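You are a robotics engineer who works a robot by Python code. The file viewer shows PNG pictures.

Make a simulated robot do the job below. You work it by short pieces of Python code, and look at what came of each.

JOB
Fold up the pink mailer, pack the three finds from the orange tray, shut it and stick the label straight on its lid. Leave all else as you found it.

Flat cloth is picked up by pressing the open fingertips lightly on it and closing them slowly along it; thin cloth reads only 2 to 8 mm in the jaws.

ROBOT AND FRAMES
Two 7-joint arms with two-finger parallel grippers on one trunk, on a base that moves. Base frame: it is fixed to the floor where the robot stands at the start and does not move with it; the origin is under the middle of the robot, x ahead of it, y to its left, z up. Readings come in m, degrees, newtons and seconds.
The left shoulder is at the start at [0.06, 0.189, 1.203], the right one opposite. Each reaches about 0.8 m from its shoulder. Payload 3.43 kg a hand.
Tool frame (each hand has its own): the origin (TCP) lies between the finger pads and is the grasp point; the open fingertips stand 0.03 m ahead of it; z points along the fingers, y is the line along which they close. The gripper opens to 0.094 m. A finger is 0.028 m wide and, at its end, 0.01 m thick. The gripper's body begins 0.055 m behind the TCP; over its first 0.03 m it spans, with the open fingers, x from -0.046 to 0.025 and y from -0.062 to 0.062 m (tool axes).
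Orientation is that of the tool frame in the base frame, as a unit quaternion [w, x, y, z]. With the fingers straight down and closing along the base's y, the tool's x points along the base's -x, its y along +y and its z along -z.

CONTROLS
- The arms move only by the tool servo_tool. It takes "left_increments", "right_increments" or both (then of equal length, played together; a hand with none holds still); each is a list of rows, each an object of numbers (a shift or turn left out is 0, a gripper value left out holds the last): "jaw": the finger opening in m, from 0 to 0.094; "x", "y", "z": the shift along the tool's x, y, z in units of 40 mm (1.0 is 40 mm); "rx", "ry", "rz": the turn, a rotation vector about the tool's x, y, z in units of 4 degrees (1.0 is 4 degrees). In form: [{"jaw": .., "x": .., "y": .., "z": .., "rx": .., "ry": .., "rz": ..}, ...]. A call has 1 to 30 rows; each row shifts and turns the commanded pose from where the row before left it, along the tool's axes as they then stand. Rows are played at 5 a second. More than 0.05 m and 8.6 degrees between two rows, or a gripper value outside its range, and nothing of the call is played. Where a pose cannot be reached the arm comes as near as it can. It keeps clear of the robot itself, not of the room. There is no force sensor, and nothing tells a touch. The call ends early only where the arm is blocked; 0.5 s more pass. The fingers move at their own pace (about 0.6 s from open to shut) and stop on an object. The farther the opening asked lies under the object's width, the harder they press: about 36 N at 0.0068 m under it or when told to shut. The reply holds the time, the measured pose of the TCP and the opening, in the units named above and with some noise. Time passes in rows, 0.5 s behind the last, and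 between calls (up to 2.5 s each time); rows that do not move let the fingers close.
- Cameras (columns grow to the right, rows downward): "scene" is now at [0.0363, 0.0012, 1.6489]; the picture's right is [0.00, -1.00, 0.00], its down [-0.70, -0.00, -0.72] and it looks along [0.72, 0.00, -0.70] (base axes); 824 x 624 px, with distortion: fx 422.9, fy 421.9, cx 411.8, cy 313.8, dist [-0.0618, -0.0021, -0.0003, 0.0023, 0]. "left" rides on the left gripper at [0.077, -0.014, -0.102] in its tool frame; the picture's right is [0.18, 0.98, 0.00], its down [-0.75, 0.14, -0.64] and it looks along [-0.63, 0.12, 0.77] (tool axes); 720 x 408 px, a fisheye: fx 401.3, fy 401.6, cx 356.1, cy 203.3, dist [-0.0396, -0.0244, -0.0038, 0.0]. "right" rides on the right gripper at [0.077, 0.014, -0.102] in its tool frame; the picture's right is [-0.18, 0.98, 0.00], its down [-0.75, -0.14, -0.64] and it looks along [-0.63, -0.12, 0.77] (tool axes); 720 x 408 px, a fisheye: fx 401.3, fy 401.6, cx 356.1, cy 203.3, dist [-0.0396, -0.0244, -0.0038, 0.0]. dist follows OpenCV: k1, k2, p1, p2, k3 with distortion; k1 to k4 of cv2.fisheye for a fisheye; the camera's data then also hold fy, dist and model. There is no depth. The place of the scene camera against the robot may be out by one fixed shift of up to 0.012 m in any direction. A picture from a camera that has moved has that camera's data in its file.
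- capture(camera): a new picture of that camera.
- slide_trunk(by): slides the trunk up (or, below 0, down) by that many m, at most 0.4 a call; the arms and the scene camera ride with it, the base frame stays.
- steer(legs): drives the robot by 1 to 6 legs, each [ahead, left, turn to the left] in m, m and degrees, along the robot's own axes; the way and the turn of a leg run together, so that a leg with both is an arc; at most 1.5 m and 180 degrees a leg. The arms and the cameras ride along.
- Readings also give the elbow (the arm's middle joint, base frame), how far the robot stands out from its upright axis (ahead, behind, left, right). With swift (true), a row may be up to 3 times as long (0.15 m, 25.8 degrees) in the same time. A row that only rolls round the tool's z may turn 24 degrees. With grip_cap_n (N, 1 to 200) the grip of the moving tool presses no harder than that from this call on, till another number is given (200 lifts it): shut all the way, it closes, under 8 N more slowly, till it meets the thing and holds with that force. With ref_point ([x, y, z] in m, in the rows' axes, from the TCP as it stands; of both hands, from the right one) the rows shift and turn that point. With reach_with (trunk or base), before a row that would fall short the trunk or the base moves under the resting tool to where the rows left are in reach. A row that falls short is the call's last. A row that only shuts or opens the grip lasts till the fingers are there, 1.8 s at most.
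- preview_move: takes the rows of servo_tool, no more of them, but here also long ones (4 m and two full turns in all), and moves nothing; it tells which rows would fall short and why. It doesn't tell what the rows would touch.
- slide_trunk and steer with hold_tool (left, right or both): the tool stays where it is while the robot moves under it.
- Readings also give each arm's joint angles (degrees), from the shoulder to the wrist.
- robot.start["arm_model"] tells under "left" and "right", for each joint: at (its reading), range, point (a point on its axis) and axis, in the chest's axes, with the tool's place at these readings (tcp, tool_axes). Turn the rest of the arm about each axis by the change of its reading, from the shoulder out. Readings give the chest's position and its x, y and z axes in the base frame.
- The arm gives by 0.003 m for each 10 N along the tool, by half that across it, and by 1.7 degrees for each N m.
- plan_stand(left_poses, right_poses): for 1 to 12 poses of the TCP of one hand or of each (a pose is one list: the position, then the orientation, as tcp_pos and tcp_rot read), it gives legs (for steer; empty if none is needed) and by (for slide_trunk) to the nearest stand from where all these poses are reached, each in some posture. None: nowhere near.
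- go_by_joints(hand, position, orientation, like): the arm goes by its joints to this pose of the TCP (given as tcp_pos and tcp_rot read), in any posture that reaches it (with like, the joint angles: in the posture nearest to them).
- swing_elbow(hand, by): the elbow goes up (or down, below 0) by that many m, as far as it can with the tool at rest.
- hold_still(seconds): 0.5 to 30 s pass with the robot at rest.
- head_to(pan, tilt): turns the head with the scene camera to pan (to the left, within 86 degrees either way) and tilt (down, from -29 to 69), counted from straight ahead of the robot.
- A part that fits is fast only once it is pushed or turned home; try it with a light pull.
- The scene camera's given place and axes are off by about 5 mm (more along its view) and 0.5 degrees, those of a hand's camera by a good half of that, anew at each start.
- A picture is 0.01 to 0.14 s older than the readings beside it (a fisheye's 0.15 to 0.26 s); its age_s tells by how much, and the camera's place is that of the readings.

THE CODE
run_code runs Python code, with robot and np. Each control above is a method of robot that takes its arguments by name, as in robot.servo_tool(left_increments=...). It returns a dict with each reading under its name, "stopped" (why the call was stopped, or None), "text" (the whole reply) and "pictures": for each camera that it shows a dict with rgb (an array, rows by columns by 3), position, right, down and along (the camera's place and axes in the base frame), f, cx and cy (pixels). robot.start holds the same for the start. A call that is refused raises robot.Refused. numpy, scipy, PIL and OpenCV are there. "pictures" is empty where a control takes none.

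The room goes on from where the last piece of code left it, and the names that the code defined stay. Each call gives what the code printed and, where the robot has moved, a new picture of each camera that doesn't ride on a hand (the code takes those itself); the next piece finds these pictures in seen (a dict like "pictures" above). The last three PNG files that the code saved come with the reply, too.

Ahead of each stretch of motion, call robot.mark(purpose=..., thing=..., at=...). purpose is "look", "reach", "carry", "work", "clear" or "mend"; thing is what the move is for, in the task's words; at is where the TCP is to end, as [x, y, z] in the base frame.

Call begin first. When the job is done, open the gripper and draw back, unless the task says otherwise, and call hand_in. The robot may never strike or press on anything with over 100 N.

Request:
begin()

```text
The code runs in /workdir/runs/start0.
clock: 0.0
left_tcp_pos: [0.4901, 0.2551, 0.9432]
left_tcp_rot: [-0.001, 0.0, 1.0, 0.0]
left_opening: 0.0941
left_joint angles: [8.7, 42.0, 20.7, 85.9, 0.0, 31.3, -8.7]
left_elbow: [0.3198, 0.2283, 1.3611]
right_tcp_pos: [0.3332, -0.1058, 0.9411]
right_tcp_rot: [-0.001, 0.0, 1.0, 0.0]
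right_opening: 0.0942
right_joint angles: [-16.9, 23.8, 31.5, 117.2, -0.1, 7.5, 17.0]
right_elbow: [0.2622, -0.1233, 1.4084]
trunk travel left (down, up): [-0.775, 0.215]
robot x, y, heading: [-0.0013, 0.0035, 0.4]
stands out: [0.538, 0.23, 0.317, 0.27]
chest position: [0.0025, 0.0006, 1.2024]
chest axes: [[1.0, 0.0, -0.0018], [0.0, 1.0, -0.0005], [0.0018, 0.0005, 1.0]]
head pan, tilt: [0.2, 44.1]
at 0 s; pictures: scene
```

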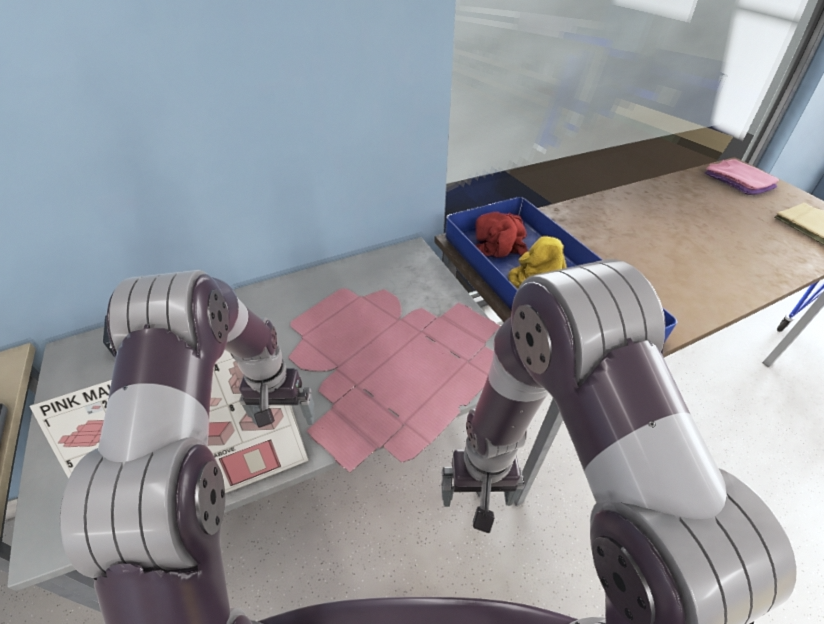

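```python
from PIL import Image
import cv2, json
print(robot.start.keys())
print(robot.start['arm_model'])
for c in ['scene','left','right']:
    r=robot.capture(camera=c)
    p=r['pictures'][c]
    print({k:v for k,v in p.items() if k!='rgb'})
    Image.fromarray(p['rgb']).resize((p['rgb'].shape[1]*2,p['rgb'].shape[0]*2),Image.LANCZOS).save(c+'.png')
print(r['text'])
```

```text
dict_keys(['stopped', 'text', 'clock', 'left_tcp_pos', 'left_tcp_rot', 'left_opening', 'left_joint angles', 'left_elbow', 'right_tcp_pos', 'right_tcp_rot', 'right_opening', 'right_joint angles', 'right_elbow', 'trunk travel left (down, up)', 'robot x, y, heading', 'stands out', 'chest position', 'chest axes', 'head pan, tilt', 'pictures', 'arm_model'])
{'left': {'at': [8.67, 42.02, 20.75, 85.94, 0.01, 31.25, -8.68], 'range': [[-129.0, 129.0], [-18.0, 155.0], [-26.0, 95.0], [2.0, 147.0], [-164.0, 164.0], [-115.0, 55.0], [-172.0, 172.0]], 'point': [[0.058, 0.1883, -0.0994], [0.0578, 0.1882, 0.0006], [0.1626, 0.2042, 0.1188], [0.3178, 0.2279, 0.1609], [0.3916, 0.2391, 0.105], [0.4863, 0.2536, -0.0519], [0.4865, 0.2537, -0.1219]], 'axis': [[-0.0018, -0.0005, 1.0], [-0.1508, 0.9886, 0.0002], [-0.1508, 0.9886, 0.0002], [-0.1508, 0.9886, 0.0002], [-0.515, -0.0787, 0.8536], [-0.1509, 0.9885, 0.0001], [-0.0025, -0.0005, 1.0]], 'slides': [False, False, False, False, False, False, False], 'tcp': [0.4869, 0.2537, -0.2569], 'tool_axes': [[-1.0, 0.0001, -0.0025], [0.0001, 1.0, 0.0005], [0.0025, 0.0005, -1.0]]}, 'right': {'at': [-16.91, 23.78, 31.53, 117.18, -0.08, 7.46, 16.98], 'range': [[-129.0, 129.0], [-18.0, 155.0], [-26.0, 95.0], [2.0, 147.0], [-164.0, 164.0], [-115.0, 55.0], [-172.0, 172.0]], 'point': [[0.058, -0.1894, -0.0996], [0.0578, -0.1894, 0.0004], [0.1188, -0.1709, 0.1458], [0.2624, -0.1272, 0.2079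], [0.3063, -0.1139, 0.1267], [0.3296, -0.1068, -0.0556], [0.3298, -0.1067, -0.1256]], 'axis': [[0.0018, 0.0005, -1.0], [-0.2909, 0.9568, -0.0001], [-0.2909, 0.9568, -0.0001], [-0.2909, 0.9568, -0.0001], [0.1268, 0.0385, -0.9912], [-0.2922, 0.9564, -0.0003], [0.0027, 0.0006, -1.0]], 'slides': [False, False, False, False, False, False, False], 'tcp': [0.3302, -0.1067, -0.2606], 'tool_axes': [[-1.0, -0.0001, -0.0027], [-0.0001, 1.0, 0.0006], [0.0027, 0.0006, -1.0]]}}
{'position': array([3.6300e-02, 1.2000e-03, 1.6489e+00]), 'right': array([ 3.8e-03, -1.0e+00,  5.0e-04]), 'down': array([-0.6972, -0.003 , -0.7169]), 'along': array([ 0.7169,  0.0024, -0.6972]), 'f': 422.9, 'cx': 411.8, 'cy': 313.8, 'fy': 421.9, 'dist': array([-0.0618, -0.0021, -0.0003,  0.0023,  0.    ]), 'model': 'radial', 'age_s': 0.05}
{'position': array([0.4127, 0.2411, 1.045 ]), 'right': array([-1.841e-01,  9.829e-01, -8.000e-04]), 'down': array([0.755 , 0.1419, 0.6403]), 'along': array([ 0.6294,  0.1173, -0.7682]), 'f': 401.3, 'cx': 356.1, 'cy': 203.3, 'fy': 401.6, 'dist': array([-0.0396, -0.0244, -0.0038,  0.    ]), 'model': 'fisheye', 'age_s': 0.197}
{'position': array([ 0.2562, -0.0922,  1.0414]), 'right': array([ 0.1858,  0.9826, -0.002 ]), 'down': array([ 0.7542, -0.1413,  0.6412]), 'along': array([ 0.6298, -0.1206, -0.7674]), 'f': 401.3, 'cx': 356.1, 'cy': 203.3, 'fy': 401.6, 'dist': array([-0.0396, -0.0244, -0.0038,  0.    ]), 'model': 'fisheye', 'age_s': 0.258}
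taken
at 0 s; pictures: scene.png, left.png, right.png
```

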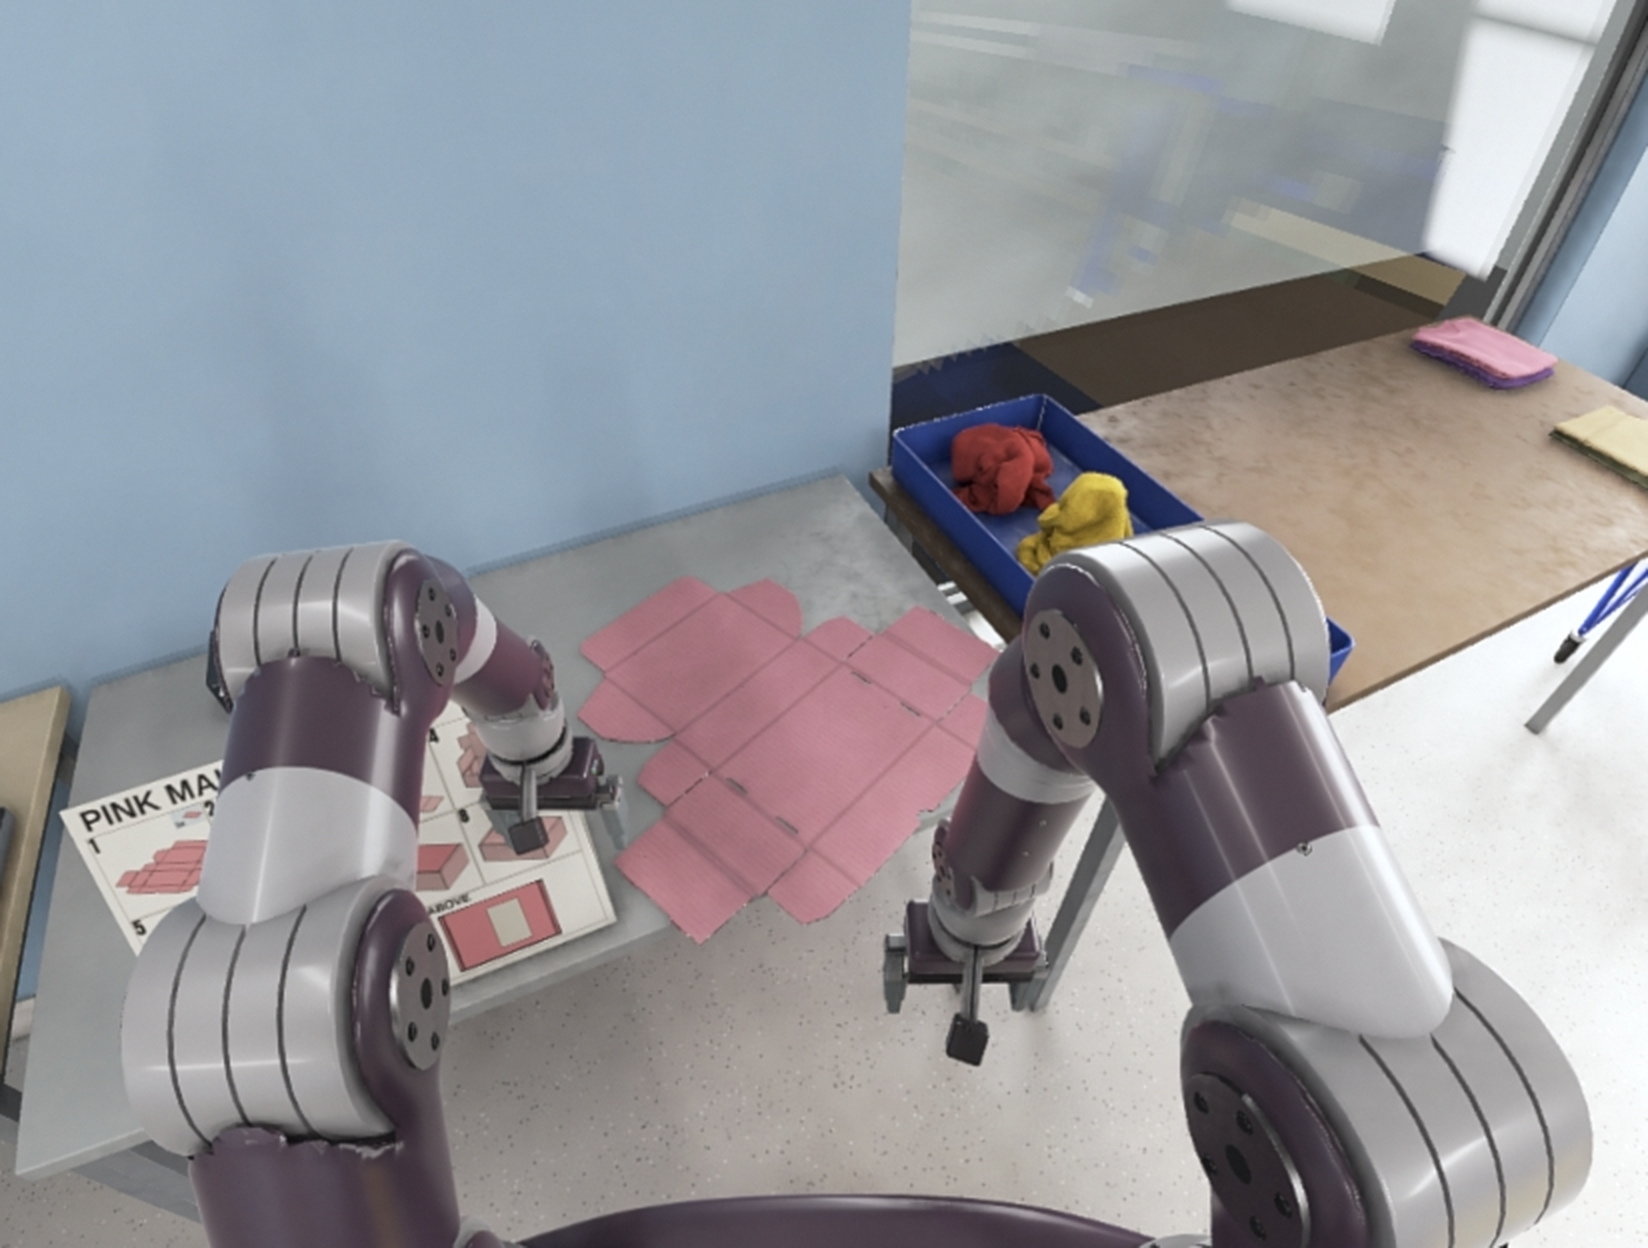

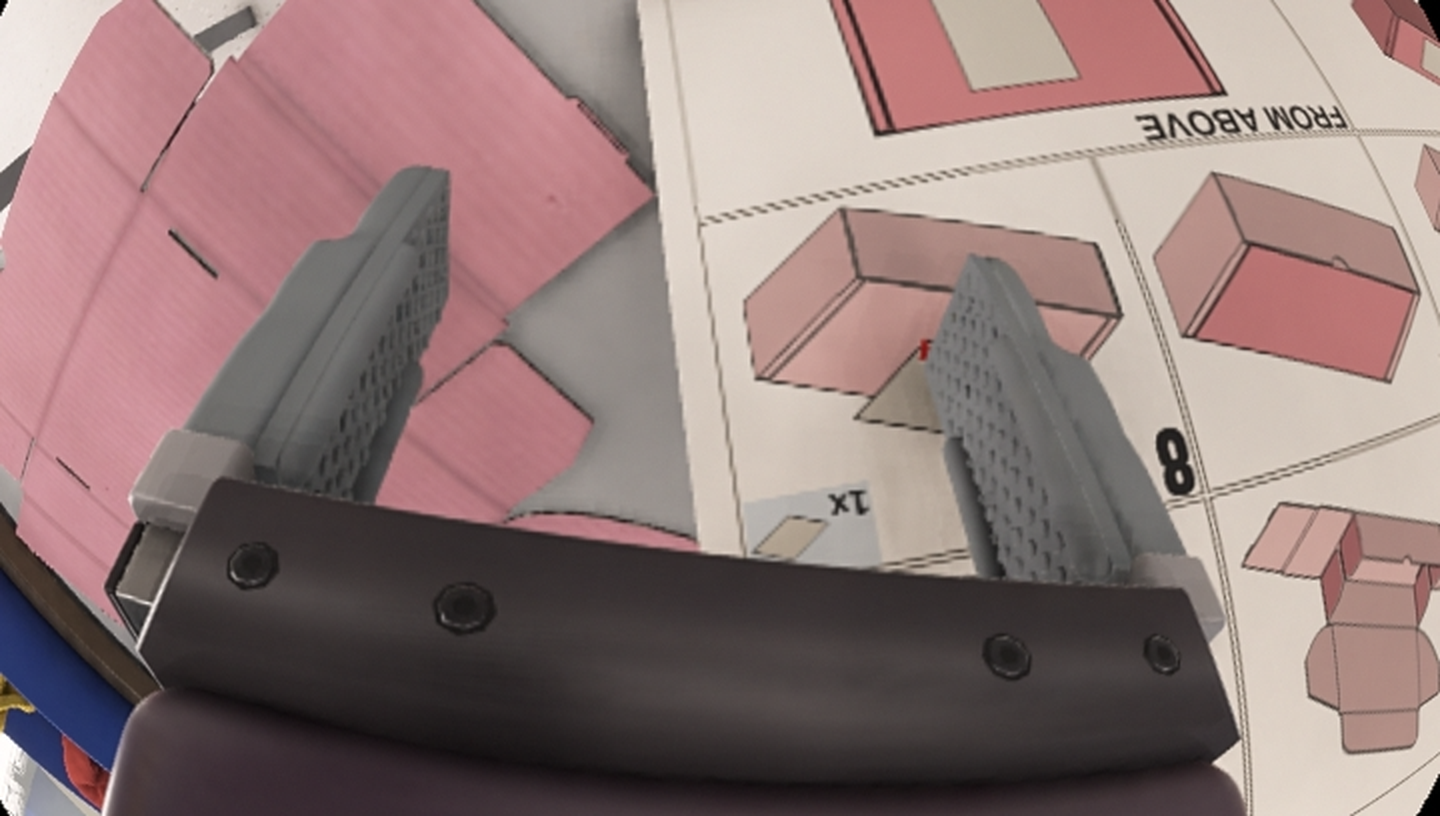

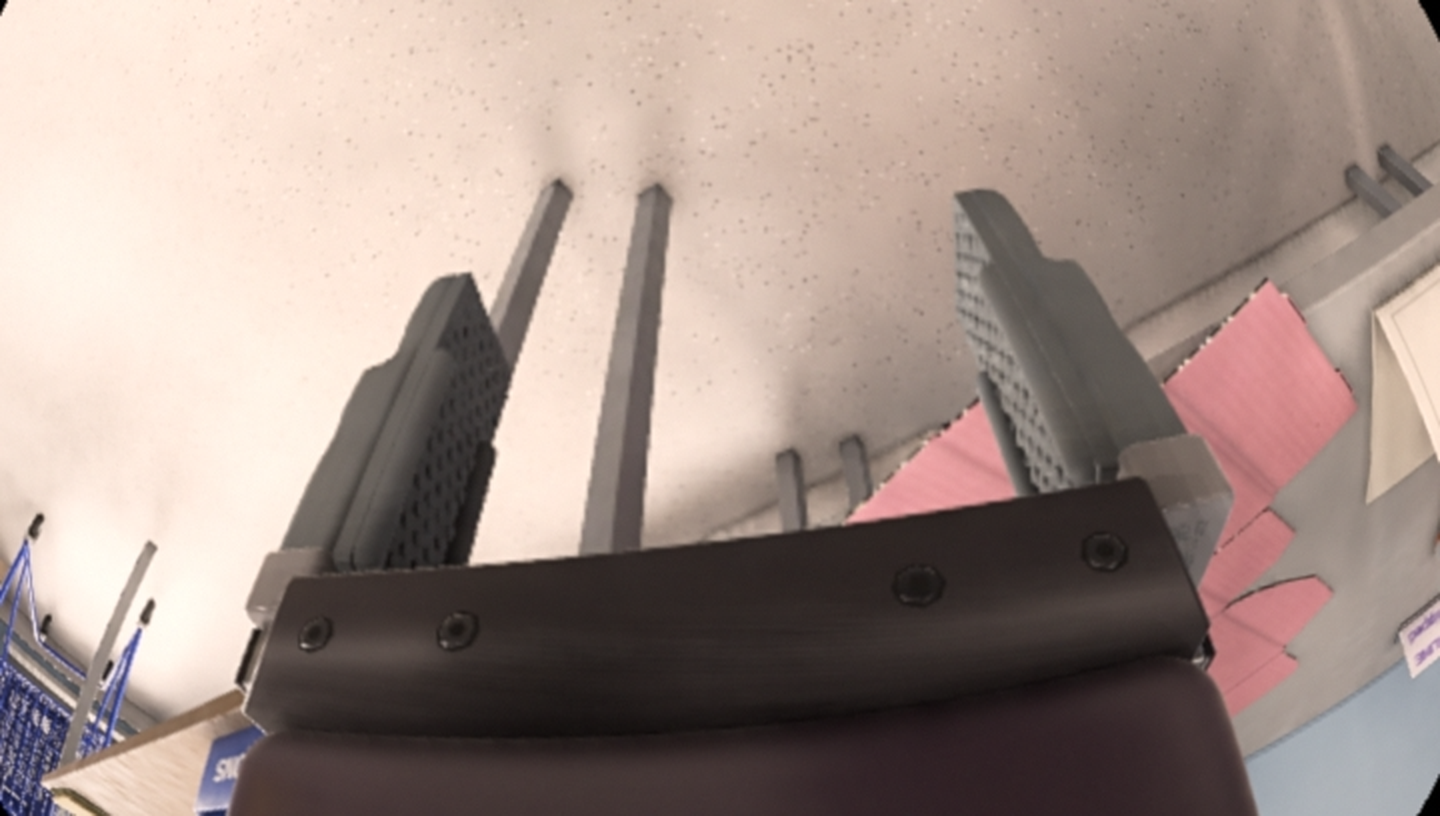

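```python
from scipy.spatial.transform import Rotation as Rot
import pickle
def ray(p,u,v):
    K=np.array([[p['f'],0,p['cx']],[0,p.get('fy',p['f']),p['cy']],[0,0,1.]])
    pt=np.array([[[u,v]]],float)
    if p['model']=='fisheye':
        x=(u-p['cx'])/p['f']; y=(v-p['cy'])/p['fy']; td=np.hypot(x,y); k=p['dist']; t=td
        for i in range(30):
            f=t*(1+k[0]*t**2+k[1]*t**4+k[2]*t**6+k[3]*t**8)-td
            df=1+3*k[0]*t**2+5*k[1]*t**4+7*k[2]*t**6+9*k[3]*t**8
            t-=f/df
        d=np.array([np.sin(t)*x/max(td,1e-9),np.sin(t)*y/max(td,1e-9),np.cos(t)])
    else:
        n=cv2.undistortPointsIter(pt,K,np.array(p['dist']),None,None,(3,100,1e-10))[0,0]
        d=np.array([n[0],n[1],1.])
    w=d[0]*np.array(p['right'])+d[1]*np.array(p['down'])+d[2]*np.array(p['along'])
    return np.array(p['position']),w/np.linalg.norm(w)
def onz(p,u,v,z):
    o,d=ray(p,u,v); return o+d*(z-o[2])/d[2]
def proj(p,P):
    P=np.asarray(P,float); sh=P.shape[:-1]; q=P.reshape(-1,3)-p['position']
    x=q@p['right']; y=q@p['down']; z=q@p['along']; k=p['dist']
    if p['model']=='fisheye':
        r=np.hypot(x,y); t=np.arctan2(r,z); td=t*(1+k[0]*t**2+k[1]*t**4+k[2]*t**6+k[3]*t**8)
        td=np.where(t>1.35,10,td)
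        a=td*x/np.maximum(r,1e-9); b=td*y/np.maximum(r,1e-9)
    else:
        x=x/z;y=y/z;r2=x*x+y*y; g=1+k[0]*r2+k[1]*r2**2+k[4]*r2**3
        a=x*g+2*k[2]*x*y+k[3]*(r2+2*x*x); b=y*g+k[2]*(r2+2*y*y)+2*k[3]*x*y
    return np.stack([a*p['f']+p['cx'],b*p['fy']+p['cy']],-1).reshape(sh+(2,))
def tri(*obs):
    A=np.zeros((3,3));b=np.zeros(3);rs=[]
    for p,u,v in obs:
        o,d=ray(p,u,v);M=np.eye(3)-np.outer(d,d);A+=M;b+=M@o;rs.append((o,M))
    X=np.linalg.solve(A,b)
    return X,[round(float(np.linalg.norm(M@(X-o))),4) for o,M in rs]
def cap(c): return robot.capture(camera=c)['pictures'][c]
def save(p,name,box=None,s=2):
    im=Image.fromarray(p['rgb'] if isinstance(p,dict) else p)
    if box: im=im.crop(box)
    im.resize((int(im.width*s),int(im.height*s)),Image.LANCZOS).save(name)
np.set_printoptions(precision=4,suppress=True,linewidth=160)
S0,L0,R0=cap('scene'),cap('left'),cap('right')
print(tri((S0,616/2,862/2),(L0,654/2,195/2),(R0,1357/2,404/2)))
print(tri((S0,699/2,943/2),(R0,1268/2,280/2)))
print(tri((S0,637/2,778/2),(L0,594/2,420/2),(R0,1294/2,530/2)))
print(tri((S0,578/2,716/2),(R0,1333/2,592/2)))
print(tri((S0,806/2,848/2),(L0,143/2,190/2)))
```

```text
(array([0.5409, 0.2427, 0.7756]), [0.0015, 0.0025, 0.0019])
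(array([0.4469, 0.1371, 0.7733]), [0.0011, 0.0011])
(array([0.6586, 0.2347, 0.7721]), [0.0055, 0.0047, 0.0009])
(array([0.768 , 0.3353, 0.7705]), [0.002, 0.002])
(array([0.5505, 0.0233, 0.7921]), [0.0021, 0.0021])
at 0 s; pictures: none, as the robot has not moved
```

```python
def topview(p,x0,x1,y0,y1,z,res=0.001,grid=0.05,name=None,F=None):
    # rows: x from x1 (top) to x0 ; cols: y from y1 (left) to y0 ; F=(origin,ex,ey) optional frame
    xs=np.arange(x1,x0,-res); ys=np.arange(y1,y0,-res)
    X,Y=np.meshgrid(xs,ys,indexing='ij')
    if F is None: P=np.stack([X,Y,np.full_like(X,z)],-1)
    else:
        P=X[...,None]*F[1]+Y[...,None]*F[2]+F[0]; P[...,2]=z
    uv=proj(p,P).astype(np.float32)
    im=cv2.remap(p['rgb'],uv[...,0],uv[...,1],cv2.INTER_CUBIC)
    if grid:
        for g in np.arange(np.ceil(x0/grid)*grid,x1,grid):
            r=int(round((x1-g)/res)); 
            cv2.line(im,(0,r),(12,r),(255,255,0),1); cv2.putText(im,'%.2f'%g,(14,r+4),0,0.4,(255,255,0),1)
            for h in np.arange(np.ceil(y0/grid)*grid,y1,grid):
                c=int(round((y1-h)/res)); cv2.circle(im,(c,r),1,(0,0,255),-1)
        for h in np.arange(np.ceil(y0/grid)*grid,y1,grid):
            c=int(round((y1-h)/res)); cv2.line(im,(c,0),(c,12),(255,255,0),1); cv2.putText(im,'%.2f'%h,(c-14,24),0,0.4,(255,255,0),1)
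    if name: Image.fromarray(im).save(name)
    return im
topview(S0,0.2,1.2,-0.45,0.95,0.775,name='top.png');
```

```text
at 0 s; pictures: top.png
```

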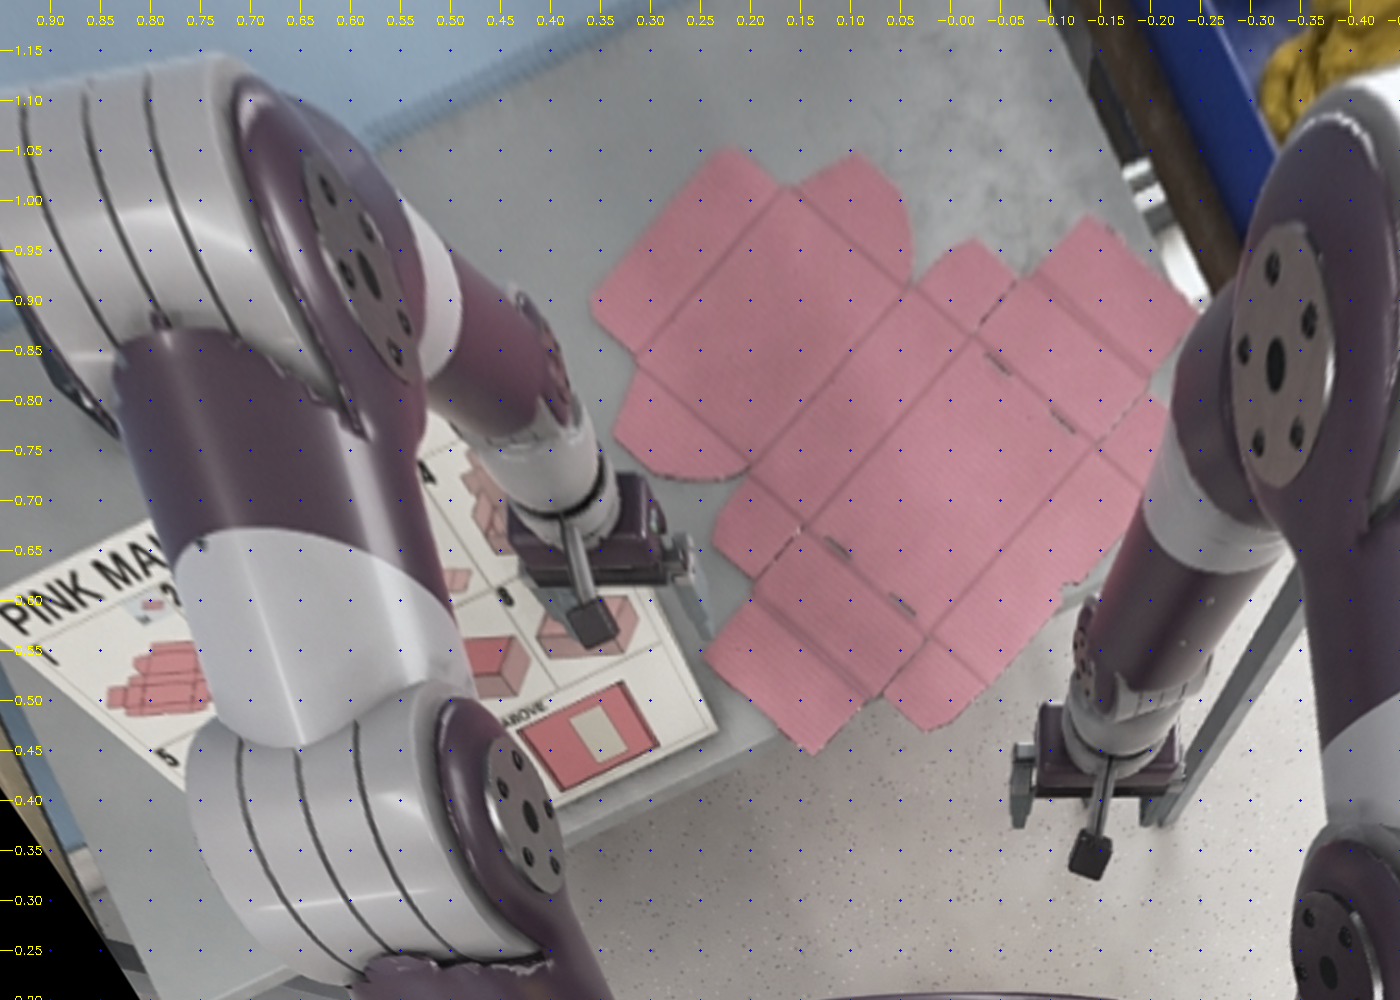

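```python
for uv in [(655,190),(560,185),(788,452),(850,438),(1352,168),(1385,150),(150,543)]:
    print(uv,onz(R0,uv[0]/2,uv[1]/2,0))
print('leg scene',onz(S0,1040/2,1010/2,0), onz(S0,1532/2,730/2,0))
print('table', [onz(S0,u/2,v/2,0.772) for u,v in [(17,1172),(130,1132),(460,1005),(670,925),(945,812),(843,475),(935,585),(95,688)]])
print('sheet corner',tri((S0,616/2,924/2),(R0,1374/2,312/2)))
print('wedge back', onz(R0,1367/2,502/2,0.772))
print('num8',tri((S0,465/2,816/2),(L0,1175/2,462/2)))
print('box pic corner',tri((S0,541/2,880/2),(L0,876/2,134/2)))
print('box pic corner',tri((S0,439/2,922/2),(L0,1226/2,94/2)))
save(S0,'a.png',(270,260,530,490),6)
save(R0,'b.png',(560,100,720,408),4)
save(L0,'c.png',(0,0,380,300),4)
```

```text
(655, 190) [ 0.7041 -0.2613  0.    ]
(560, 185) [ 0.6672 -0.3926  0.    ]
(788, 452) [ 1.2393 -0.1426  0.    ]
(850, 438) [ 1.2268 -0.0298  0.    ]
(1352, 168) [0.771 0.989 0.   ]
(1385, 150) [0.7294 1.0939 0.    ]
(150, 543) [ 1.2981 -1.8008  0.    ]
leg scene [ 0.6727 -0.4136  0.    ] [ 1.3573 -1.827   0.    ]
table [array([0.1817, 0.7798, 0.772 ]), array([0.2306, 0.6772, 0.772 ]), array([0.3729, 0.3804, 0.772 ]), array([0.4667, 0.1718, 0.772 ]), array([ 0.6157, -0.1447,  0.772 ]), array([ 1.3398, -0.0297,  0.772 ]), array([ 1.0349, -0.1702,  0.772 ]), array([0.8059, 1.0721, 0.772 ])]
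sheet corner (array([0.4701, 0.2301, 0.775 ]), [0.0044, 0.0044])
wedge back [0.6517 0.3115 0.772 ]
num8 (array([0.499, 0.361, 0.935]), [0.0005, 0.0005])
box pic corner (array([0.4707, 0.2938, 0.8607]), [0.0012, 0.0012])
box pic corner (array([0.4283, 0.3953, 0.8485]), [0.0014, 0.0014])
at 0 s; pictures: a.png, b.png, c.png
```

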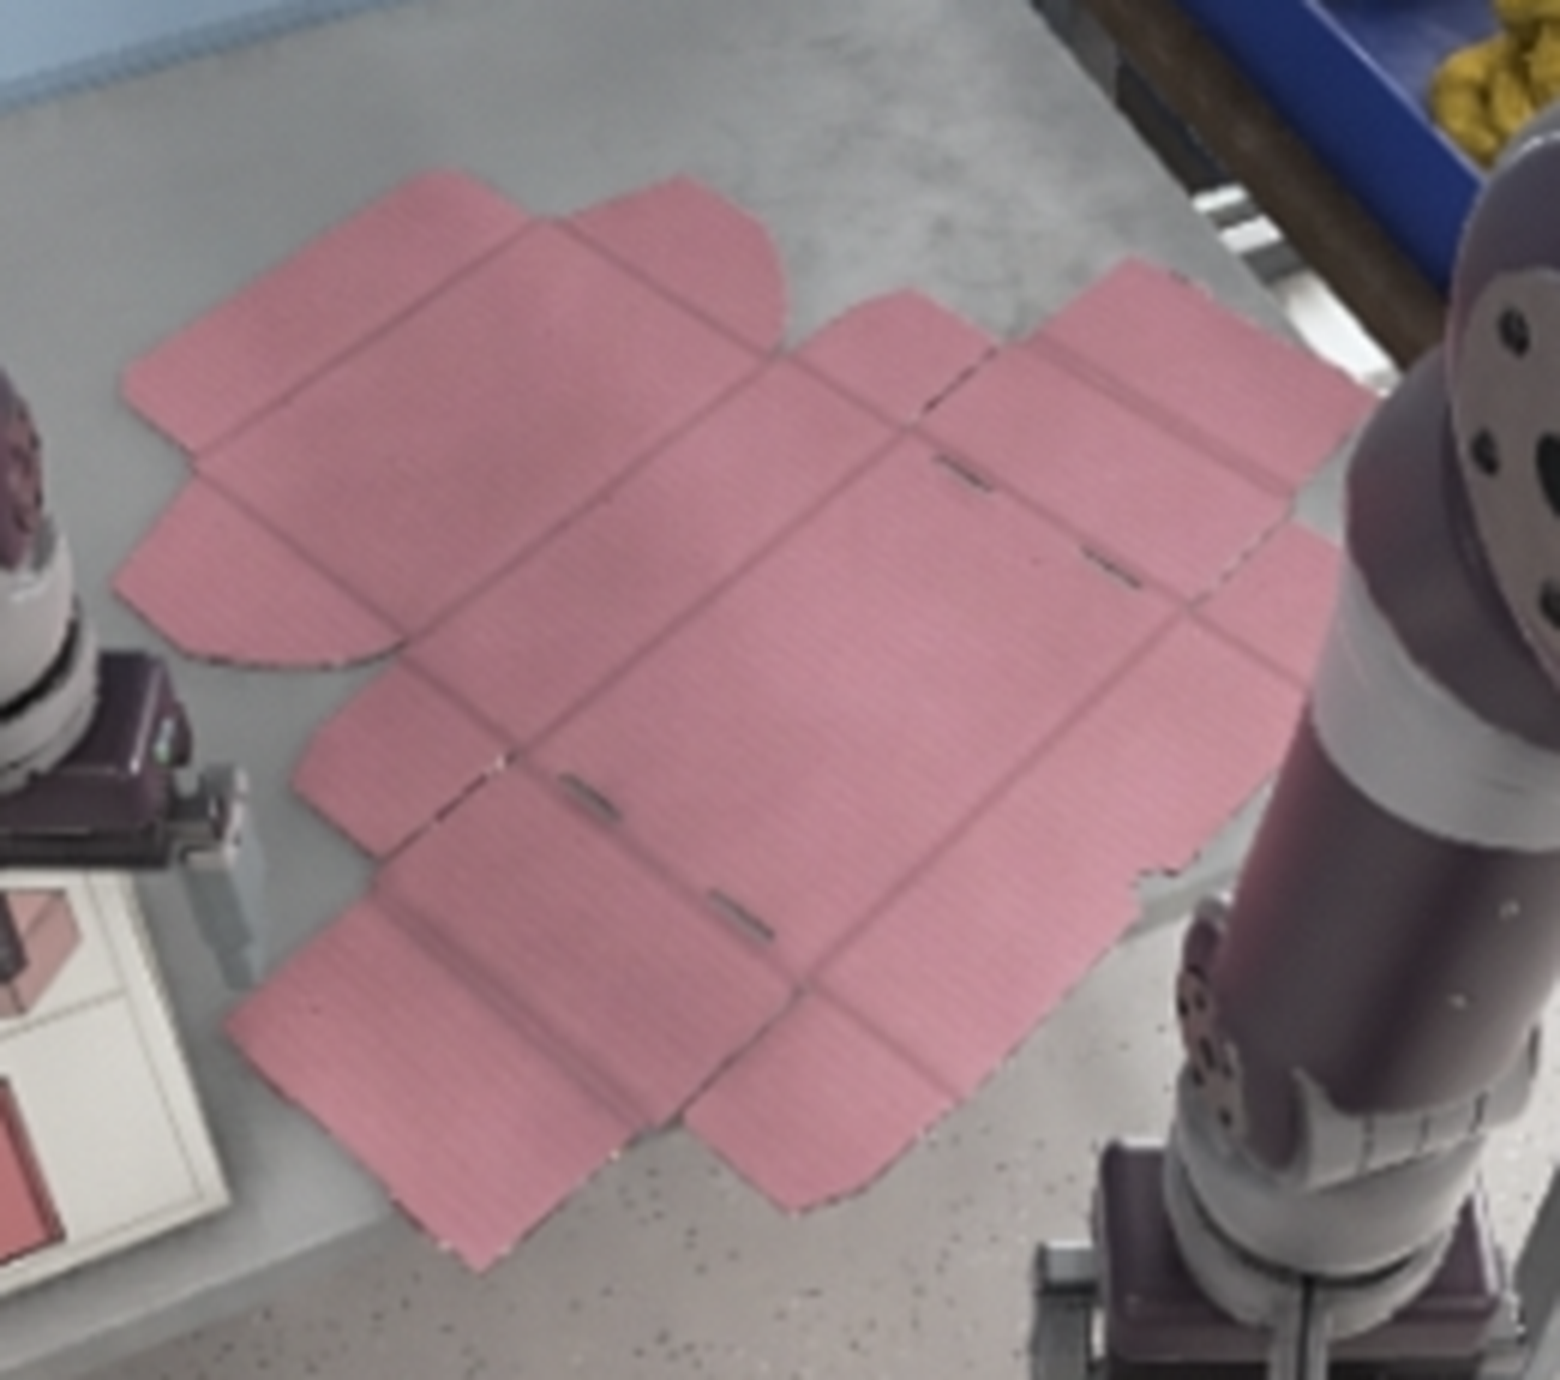

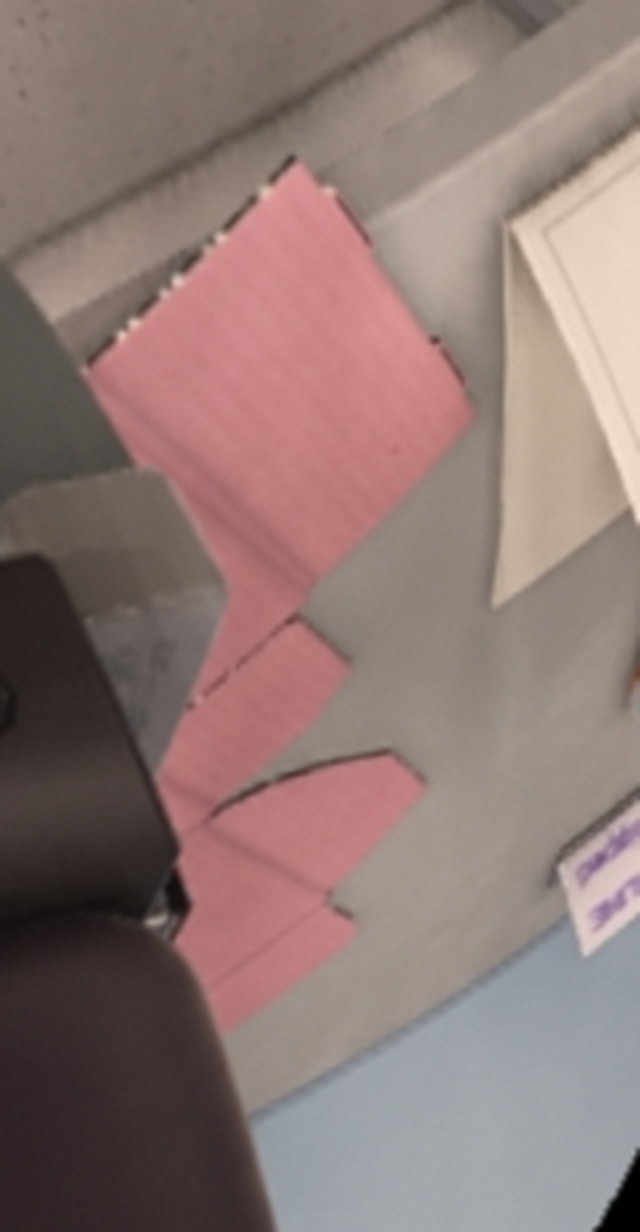

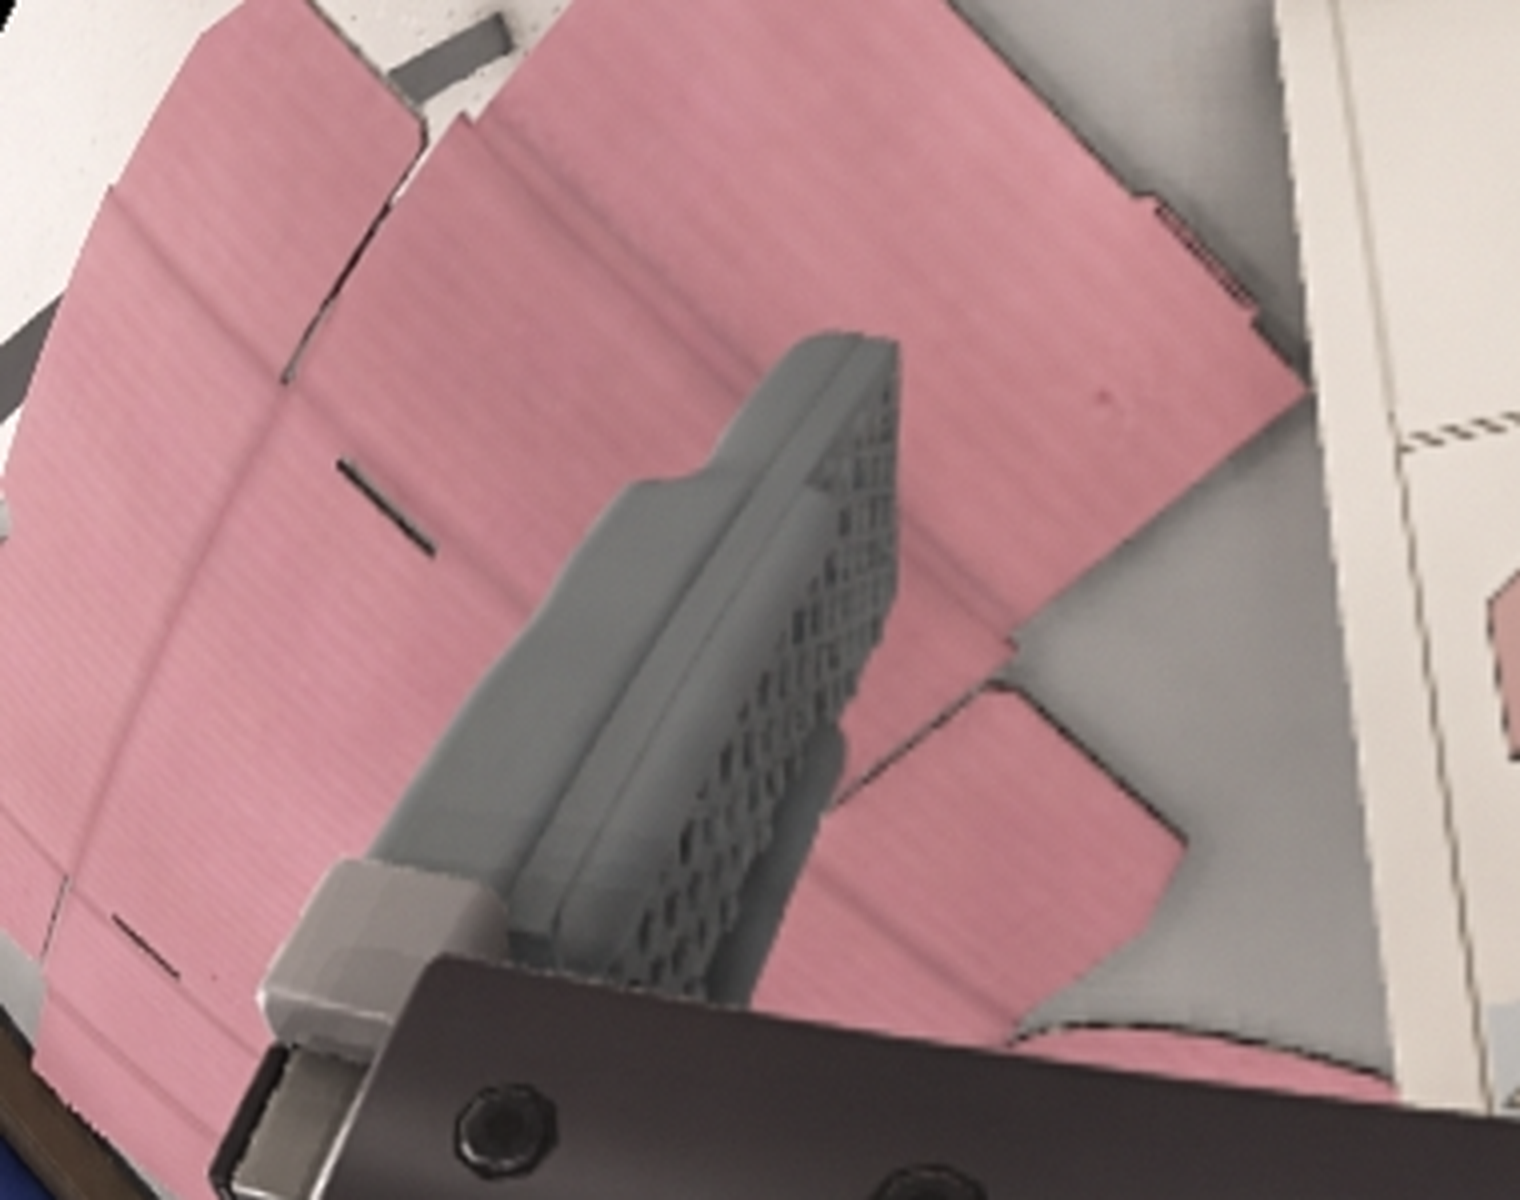

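```python
from scipy.spatial.transform import Slerp
from scipy.interpolate import PchipInterpolator, CubicSpline
def q2R(q): return Rot.from_quat([q[1],q[2],q[3],q[0]]).as_matrix()
def R2q(R):
    q=Rot.from_matrix(R).as_quat(); return [q[3],q[0],q[1],q[2]]
def Rx(a): return Rot.from_euler('x',a,degrees=True).as_matrix()
def Ry(a): return Rot.from_euler('y',a,degrees=True).as_matrix()
def Rz(a): return Rot.from_euler('z',a,degrees=True).as_matrix()
RD=np.diag([-1.,1,-1])
def ori(yaw=0,pitch=0,roll=0,spin=0):
    # yaw about z; pitch>0 fingers point forward; roll>0 fingers point to the left; spin about the tool axis (ccw from above)
    return Rz(yaw)@Ry(-pitch)@Rx(roll)@Rz(spin)@RD
CMD={}; LAST={}
def note_reading(r):
    LAST.clear(); LAST.update({k:v for k,v in r.items() if k!='pictures'})
def sync(r=None,hands=('left','right'),jaw=False):
    r=r or LAST
    for h in hands:
        j=CMD[h][2] if (h in CMD and not jaw) else min(0.094,r[h+'_opening'])
        CMD[h]=[np.array(r[h+'_tcp_pos'],float),q2R(r[h+'_tcp_rot']),j]
note_reading(robot.start); sync()
def rows_from(h,poses):
    p,R,j=CMD[h]; rows=[]
    for (p2,R2,j2) in poses:
        d=R.T@(p2-p)/0.04; rv=Rot.from_matrix(R.T@R2).as_rotvec(degrees=True)/4
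        rows.append(dict(x=float(d[0]),y=float(d[1]),z=float(d[2]),rx=float(rv[0]),ry=float(rv[1]),rz=float(rv[2]),jaw=float(np.clip(j2,0,0.094))))
        p,R=p2,R2
    return rows
def path(start,wps,v=0.04,w=7.5,n=None,ease=True,smooth=True):
    # start and wps: (p,R,jaw); flowing path through them; v m/row, w deg/row
    P=[np.array(start[0],float)];RR=[start[1]];J=[start[2]]
    for wp in wps:
        P.append(np.array(wp[0],float) if wp[0] is not None else P[-1]); RR.append(wp[1] if len(wp)>1 and wp[1] is not None else RR[-1]); J.append(wp[2] if len(wp)>2 and wp[2] is not None else J[-1])
    P=np.array(P)
    seg=[max(np.linalg.norm(P[i+1]-P[i])/v,np.degrees(Rot.from_matrix(RR[i].T@RR[i+1]).magnitude())/w,1e-3) for i in range(len(P)-1)]
    s=np.r_[0,np.cumsum(seg)]
    f=PchipInterpolator(s,P) if (smooth and len(P)>2) else (lambda t:np.stack([np.interp(t,s,P[:,k]) for k in range(3)],-1))
    sl=Slerp(s,Rot.from_matrix(np.array(RR)))
    N=n or max(1,int(np.ceil(s[-1]+(1 if ease and s[-1]>1.5 else 0))))
    while True:
        wt=np.ones(N)
        if ease and N>=3: wt[0]=0.55; wt[-1]=0.45
        t=np.minimum(np.cumsum(wt)/wt.sum()*s[-1],s[-1])
        pp=f(t); rr=sl(t).as_matrix(); jj=np.interp(t,s,J)
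        dp=np.linalg.norm(np.diff(np.vstack([P[:1],pp]),axis=0),axis=1).max()
        ra=[RR[0]]+list(rr); dr=max(np.degrees(Rot.from_matrix(ra[i].T@ra[i+1]).magnitude()) for i in range(N))
        if dp<0.0495 and dr<8.5: break
        N+=1
    return [(pp[i],rr[i],jj[i]) for i in range(N)]
def status(hands=('left','right')):
    for h in hands:
        p=np.array(LAST[h+'_tcp_pos']); R=q2R(LAST[h+'_tcp_rot'])
        print(h,'pos',p,'err mm',np.round((p-CMD[h][0])*1000,1),'rot err',np.round(Rot.from_matrix(R@CMD[h][1].T).as_rotvec(degrees=True),1),'jaw',LAST[h+'_opening'],'q',LAST[h+'_joint angles'])
def play(left=None,right=None,quiet=False,**kw):
    seqs={h:list(s) for h,s in (('left',left),('right',right)) if s}
    N=max(len(s) for s in seqs.values())
    for s in seqs.values(): s+= [s[-1]]*(N-len(s))
    i=0
    while i<N:
        m=30 if N-i<=30 or N-i>=36 else (N-i)//2
        args={h+'_increments':rows_from(h,s[i:i+m]) for h,s in seqs.items()}
        r=robot.servo_tool(**args,**kw); note_reading(r)
        for h,s in seqs.items():
            e=s[min(N,i+m)-1]; CMD[h]=[np.array(e[0]),e[1],e[2]]
        if r['stopped']:
            print('STOPPED',r['stopped']); print(r['text']); break
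        i+=m
    if not quiet: print('t',LAST['clock'],'rows',N); status(seqs.keys())
    return r
def prev(left=None,right=None):
    args={}
    seqs={h:list(s) for h,s in (('left',left),('right',right)) if s}
    N=max(len(s) for s in seqs.values())
    for s in seqs.values(): s+= [s[-1]]*(N-len(s))
    idx=list(range(N)) if N<=30 else list(np.round(np.linspace(0,N-1,30)).astype(int))
    for h,s in seqs.items(): args[h+'_increments']=rows_from(h,[s[i] for i in idx])
    r=robot.preview_move(**args); print(r['text']); return r
pl=path(CMD['left'],[((0.44,0.25,1.01),ori(0,12),0.05),((0.40,0.25,1.10),ori(0,32),0.0)])
print(len(pl)); r=prev(left=pl); print(r.keys())
```

```text
6
every row is in reach
dict_keys(['stopped', 'text', 'every row is in reach', 'pictures'])
at 0 s; pictures: scene
```

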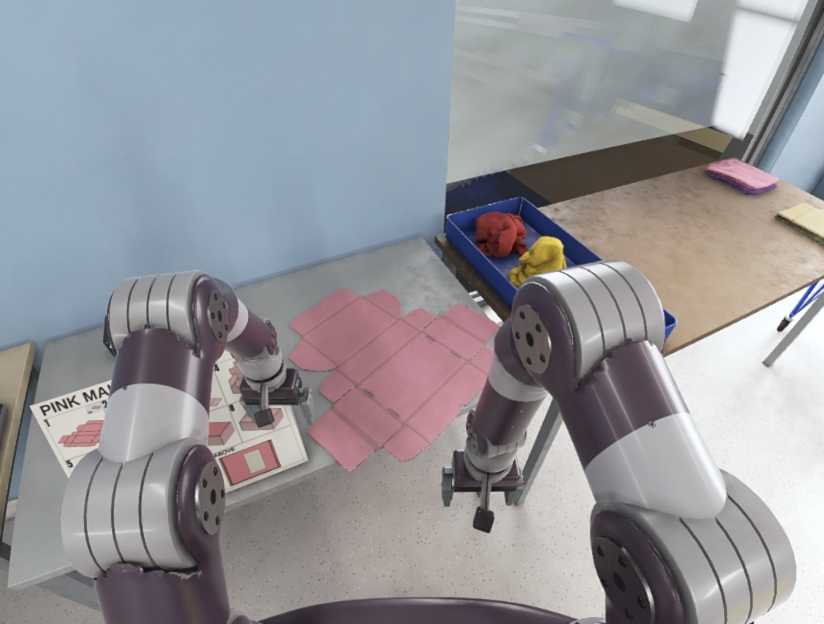

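```python
robot.mark(purpose='look',thing='instruction sheet of the pink mailer',at=[0.40,0.25,1.10])
r=play(left=pl)
L1=cap('left'); save(Image.fromarray(L1['rgb']).rotate(180).__array__(),'a.png')
```

```text
t 2.5 rows 6
left pos [0.4014 0.2478 1.1021] err mm [ 1.4 -2.2  2.1] rot err [0.  0.1 0. ] jaw 0.0001 q [14.3, -18.2, 46.4, 117.3, 66.2, 8.2, -78.2]
Traceback (most recent call last):
  File "code6", line 4, in <module>
    L1=cap('left'); save(Image.fromarray(L1['rgb']).rotate(180).__array__(),'a.png')
                         ^^^^^^^^^^^^^^^^^^^^^^^^^^^^^^^^^^^^^^^^^^^^^^^^
AttributeError: 'Image' object has no attribute '__array__'
at 2 s; pictures: scene
```

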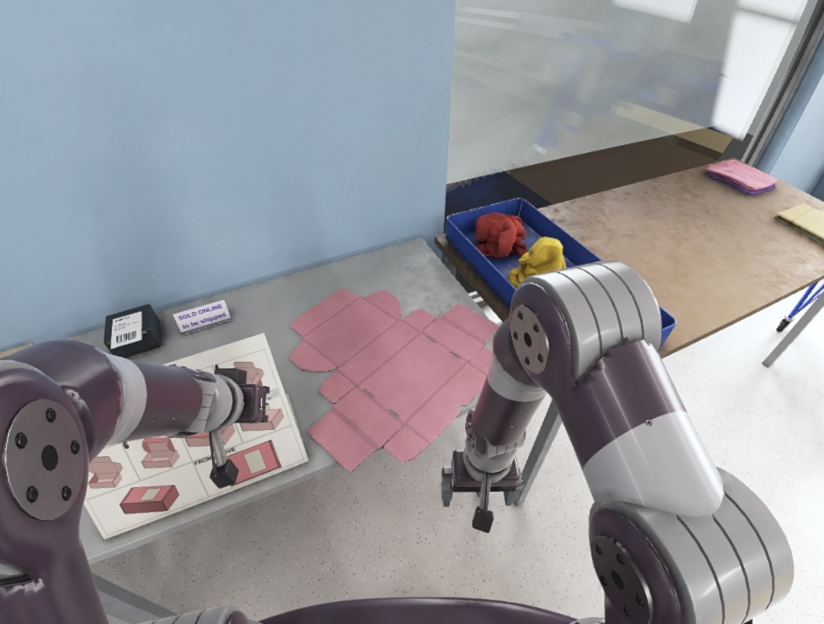

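```python
def saveh(p,name,box=None,s=2):
    save(np.ascontiguousarray(p['rgb'][::-1,::-1]),name,box,s)
S1=cap('scene'); L1=cap('left')
saveh(L1,'a.png'); save(S1,'b.png',(60,280,330,550),5)
print(robot.hold_still.__doc__)
print(r['text'])
```

```text
None
clock: 2.5
left_tcp_pos: [0.4014, 0.2478, 1.1021]
left_tcp_rot: [0.275, 0.0, 0.961, 0.0]
left_opening: 0.0001
left_joint angles: [14.3, -18.2, 46.4, 117.3, 66.2, 8.2, -78.2]
left_elbow: [0.1132, 0.2048, 1.4813]
right_tcp_pos: [0.3332, -0.1055, 0.9414]
right_tcp_rot: [-0.001, 0.0, 1.0, 0.0]
right_opening: 0.0942
right_joint angles: [-17.0, 24.3, 31.6, 116.7, -0.1, 7.4, 17.0]
right_elbow: [0.2648, -0.1246, 1.4056]
left joints allow a turn about the tool's z of: [100.0, -320.0]
trunk travel left (down, up): [-0.775, 0.215]
robot x, y, heading: [-0.0013, 0.0035, 0.4]
stands out: [0.428, 0.23, 0.296, 0.27]
chest position: [0.0024, 0.0011, 1.2055]
chest axes: [[1.0, 0.0, -0.0011], [0.0, 1.0, -0.0004], [0.0011, 0.0004, 1.0]]
head pan, tilt: [0.2, 44.1]
at 2 s; pictures: a.png, b.png
```

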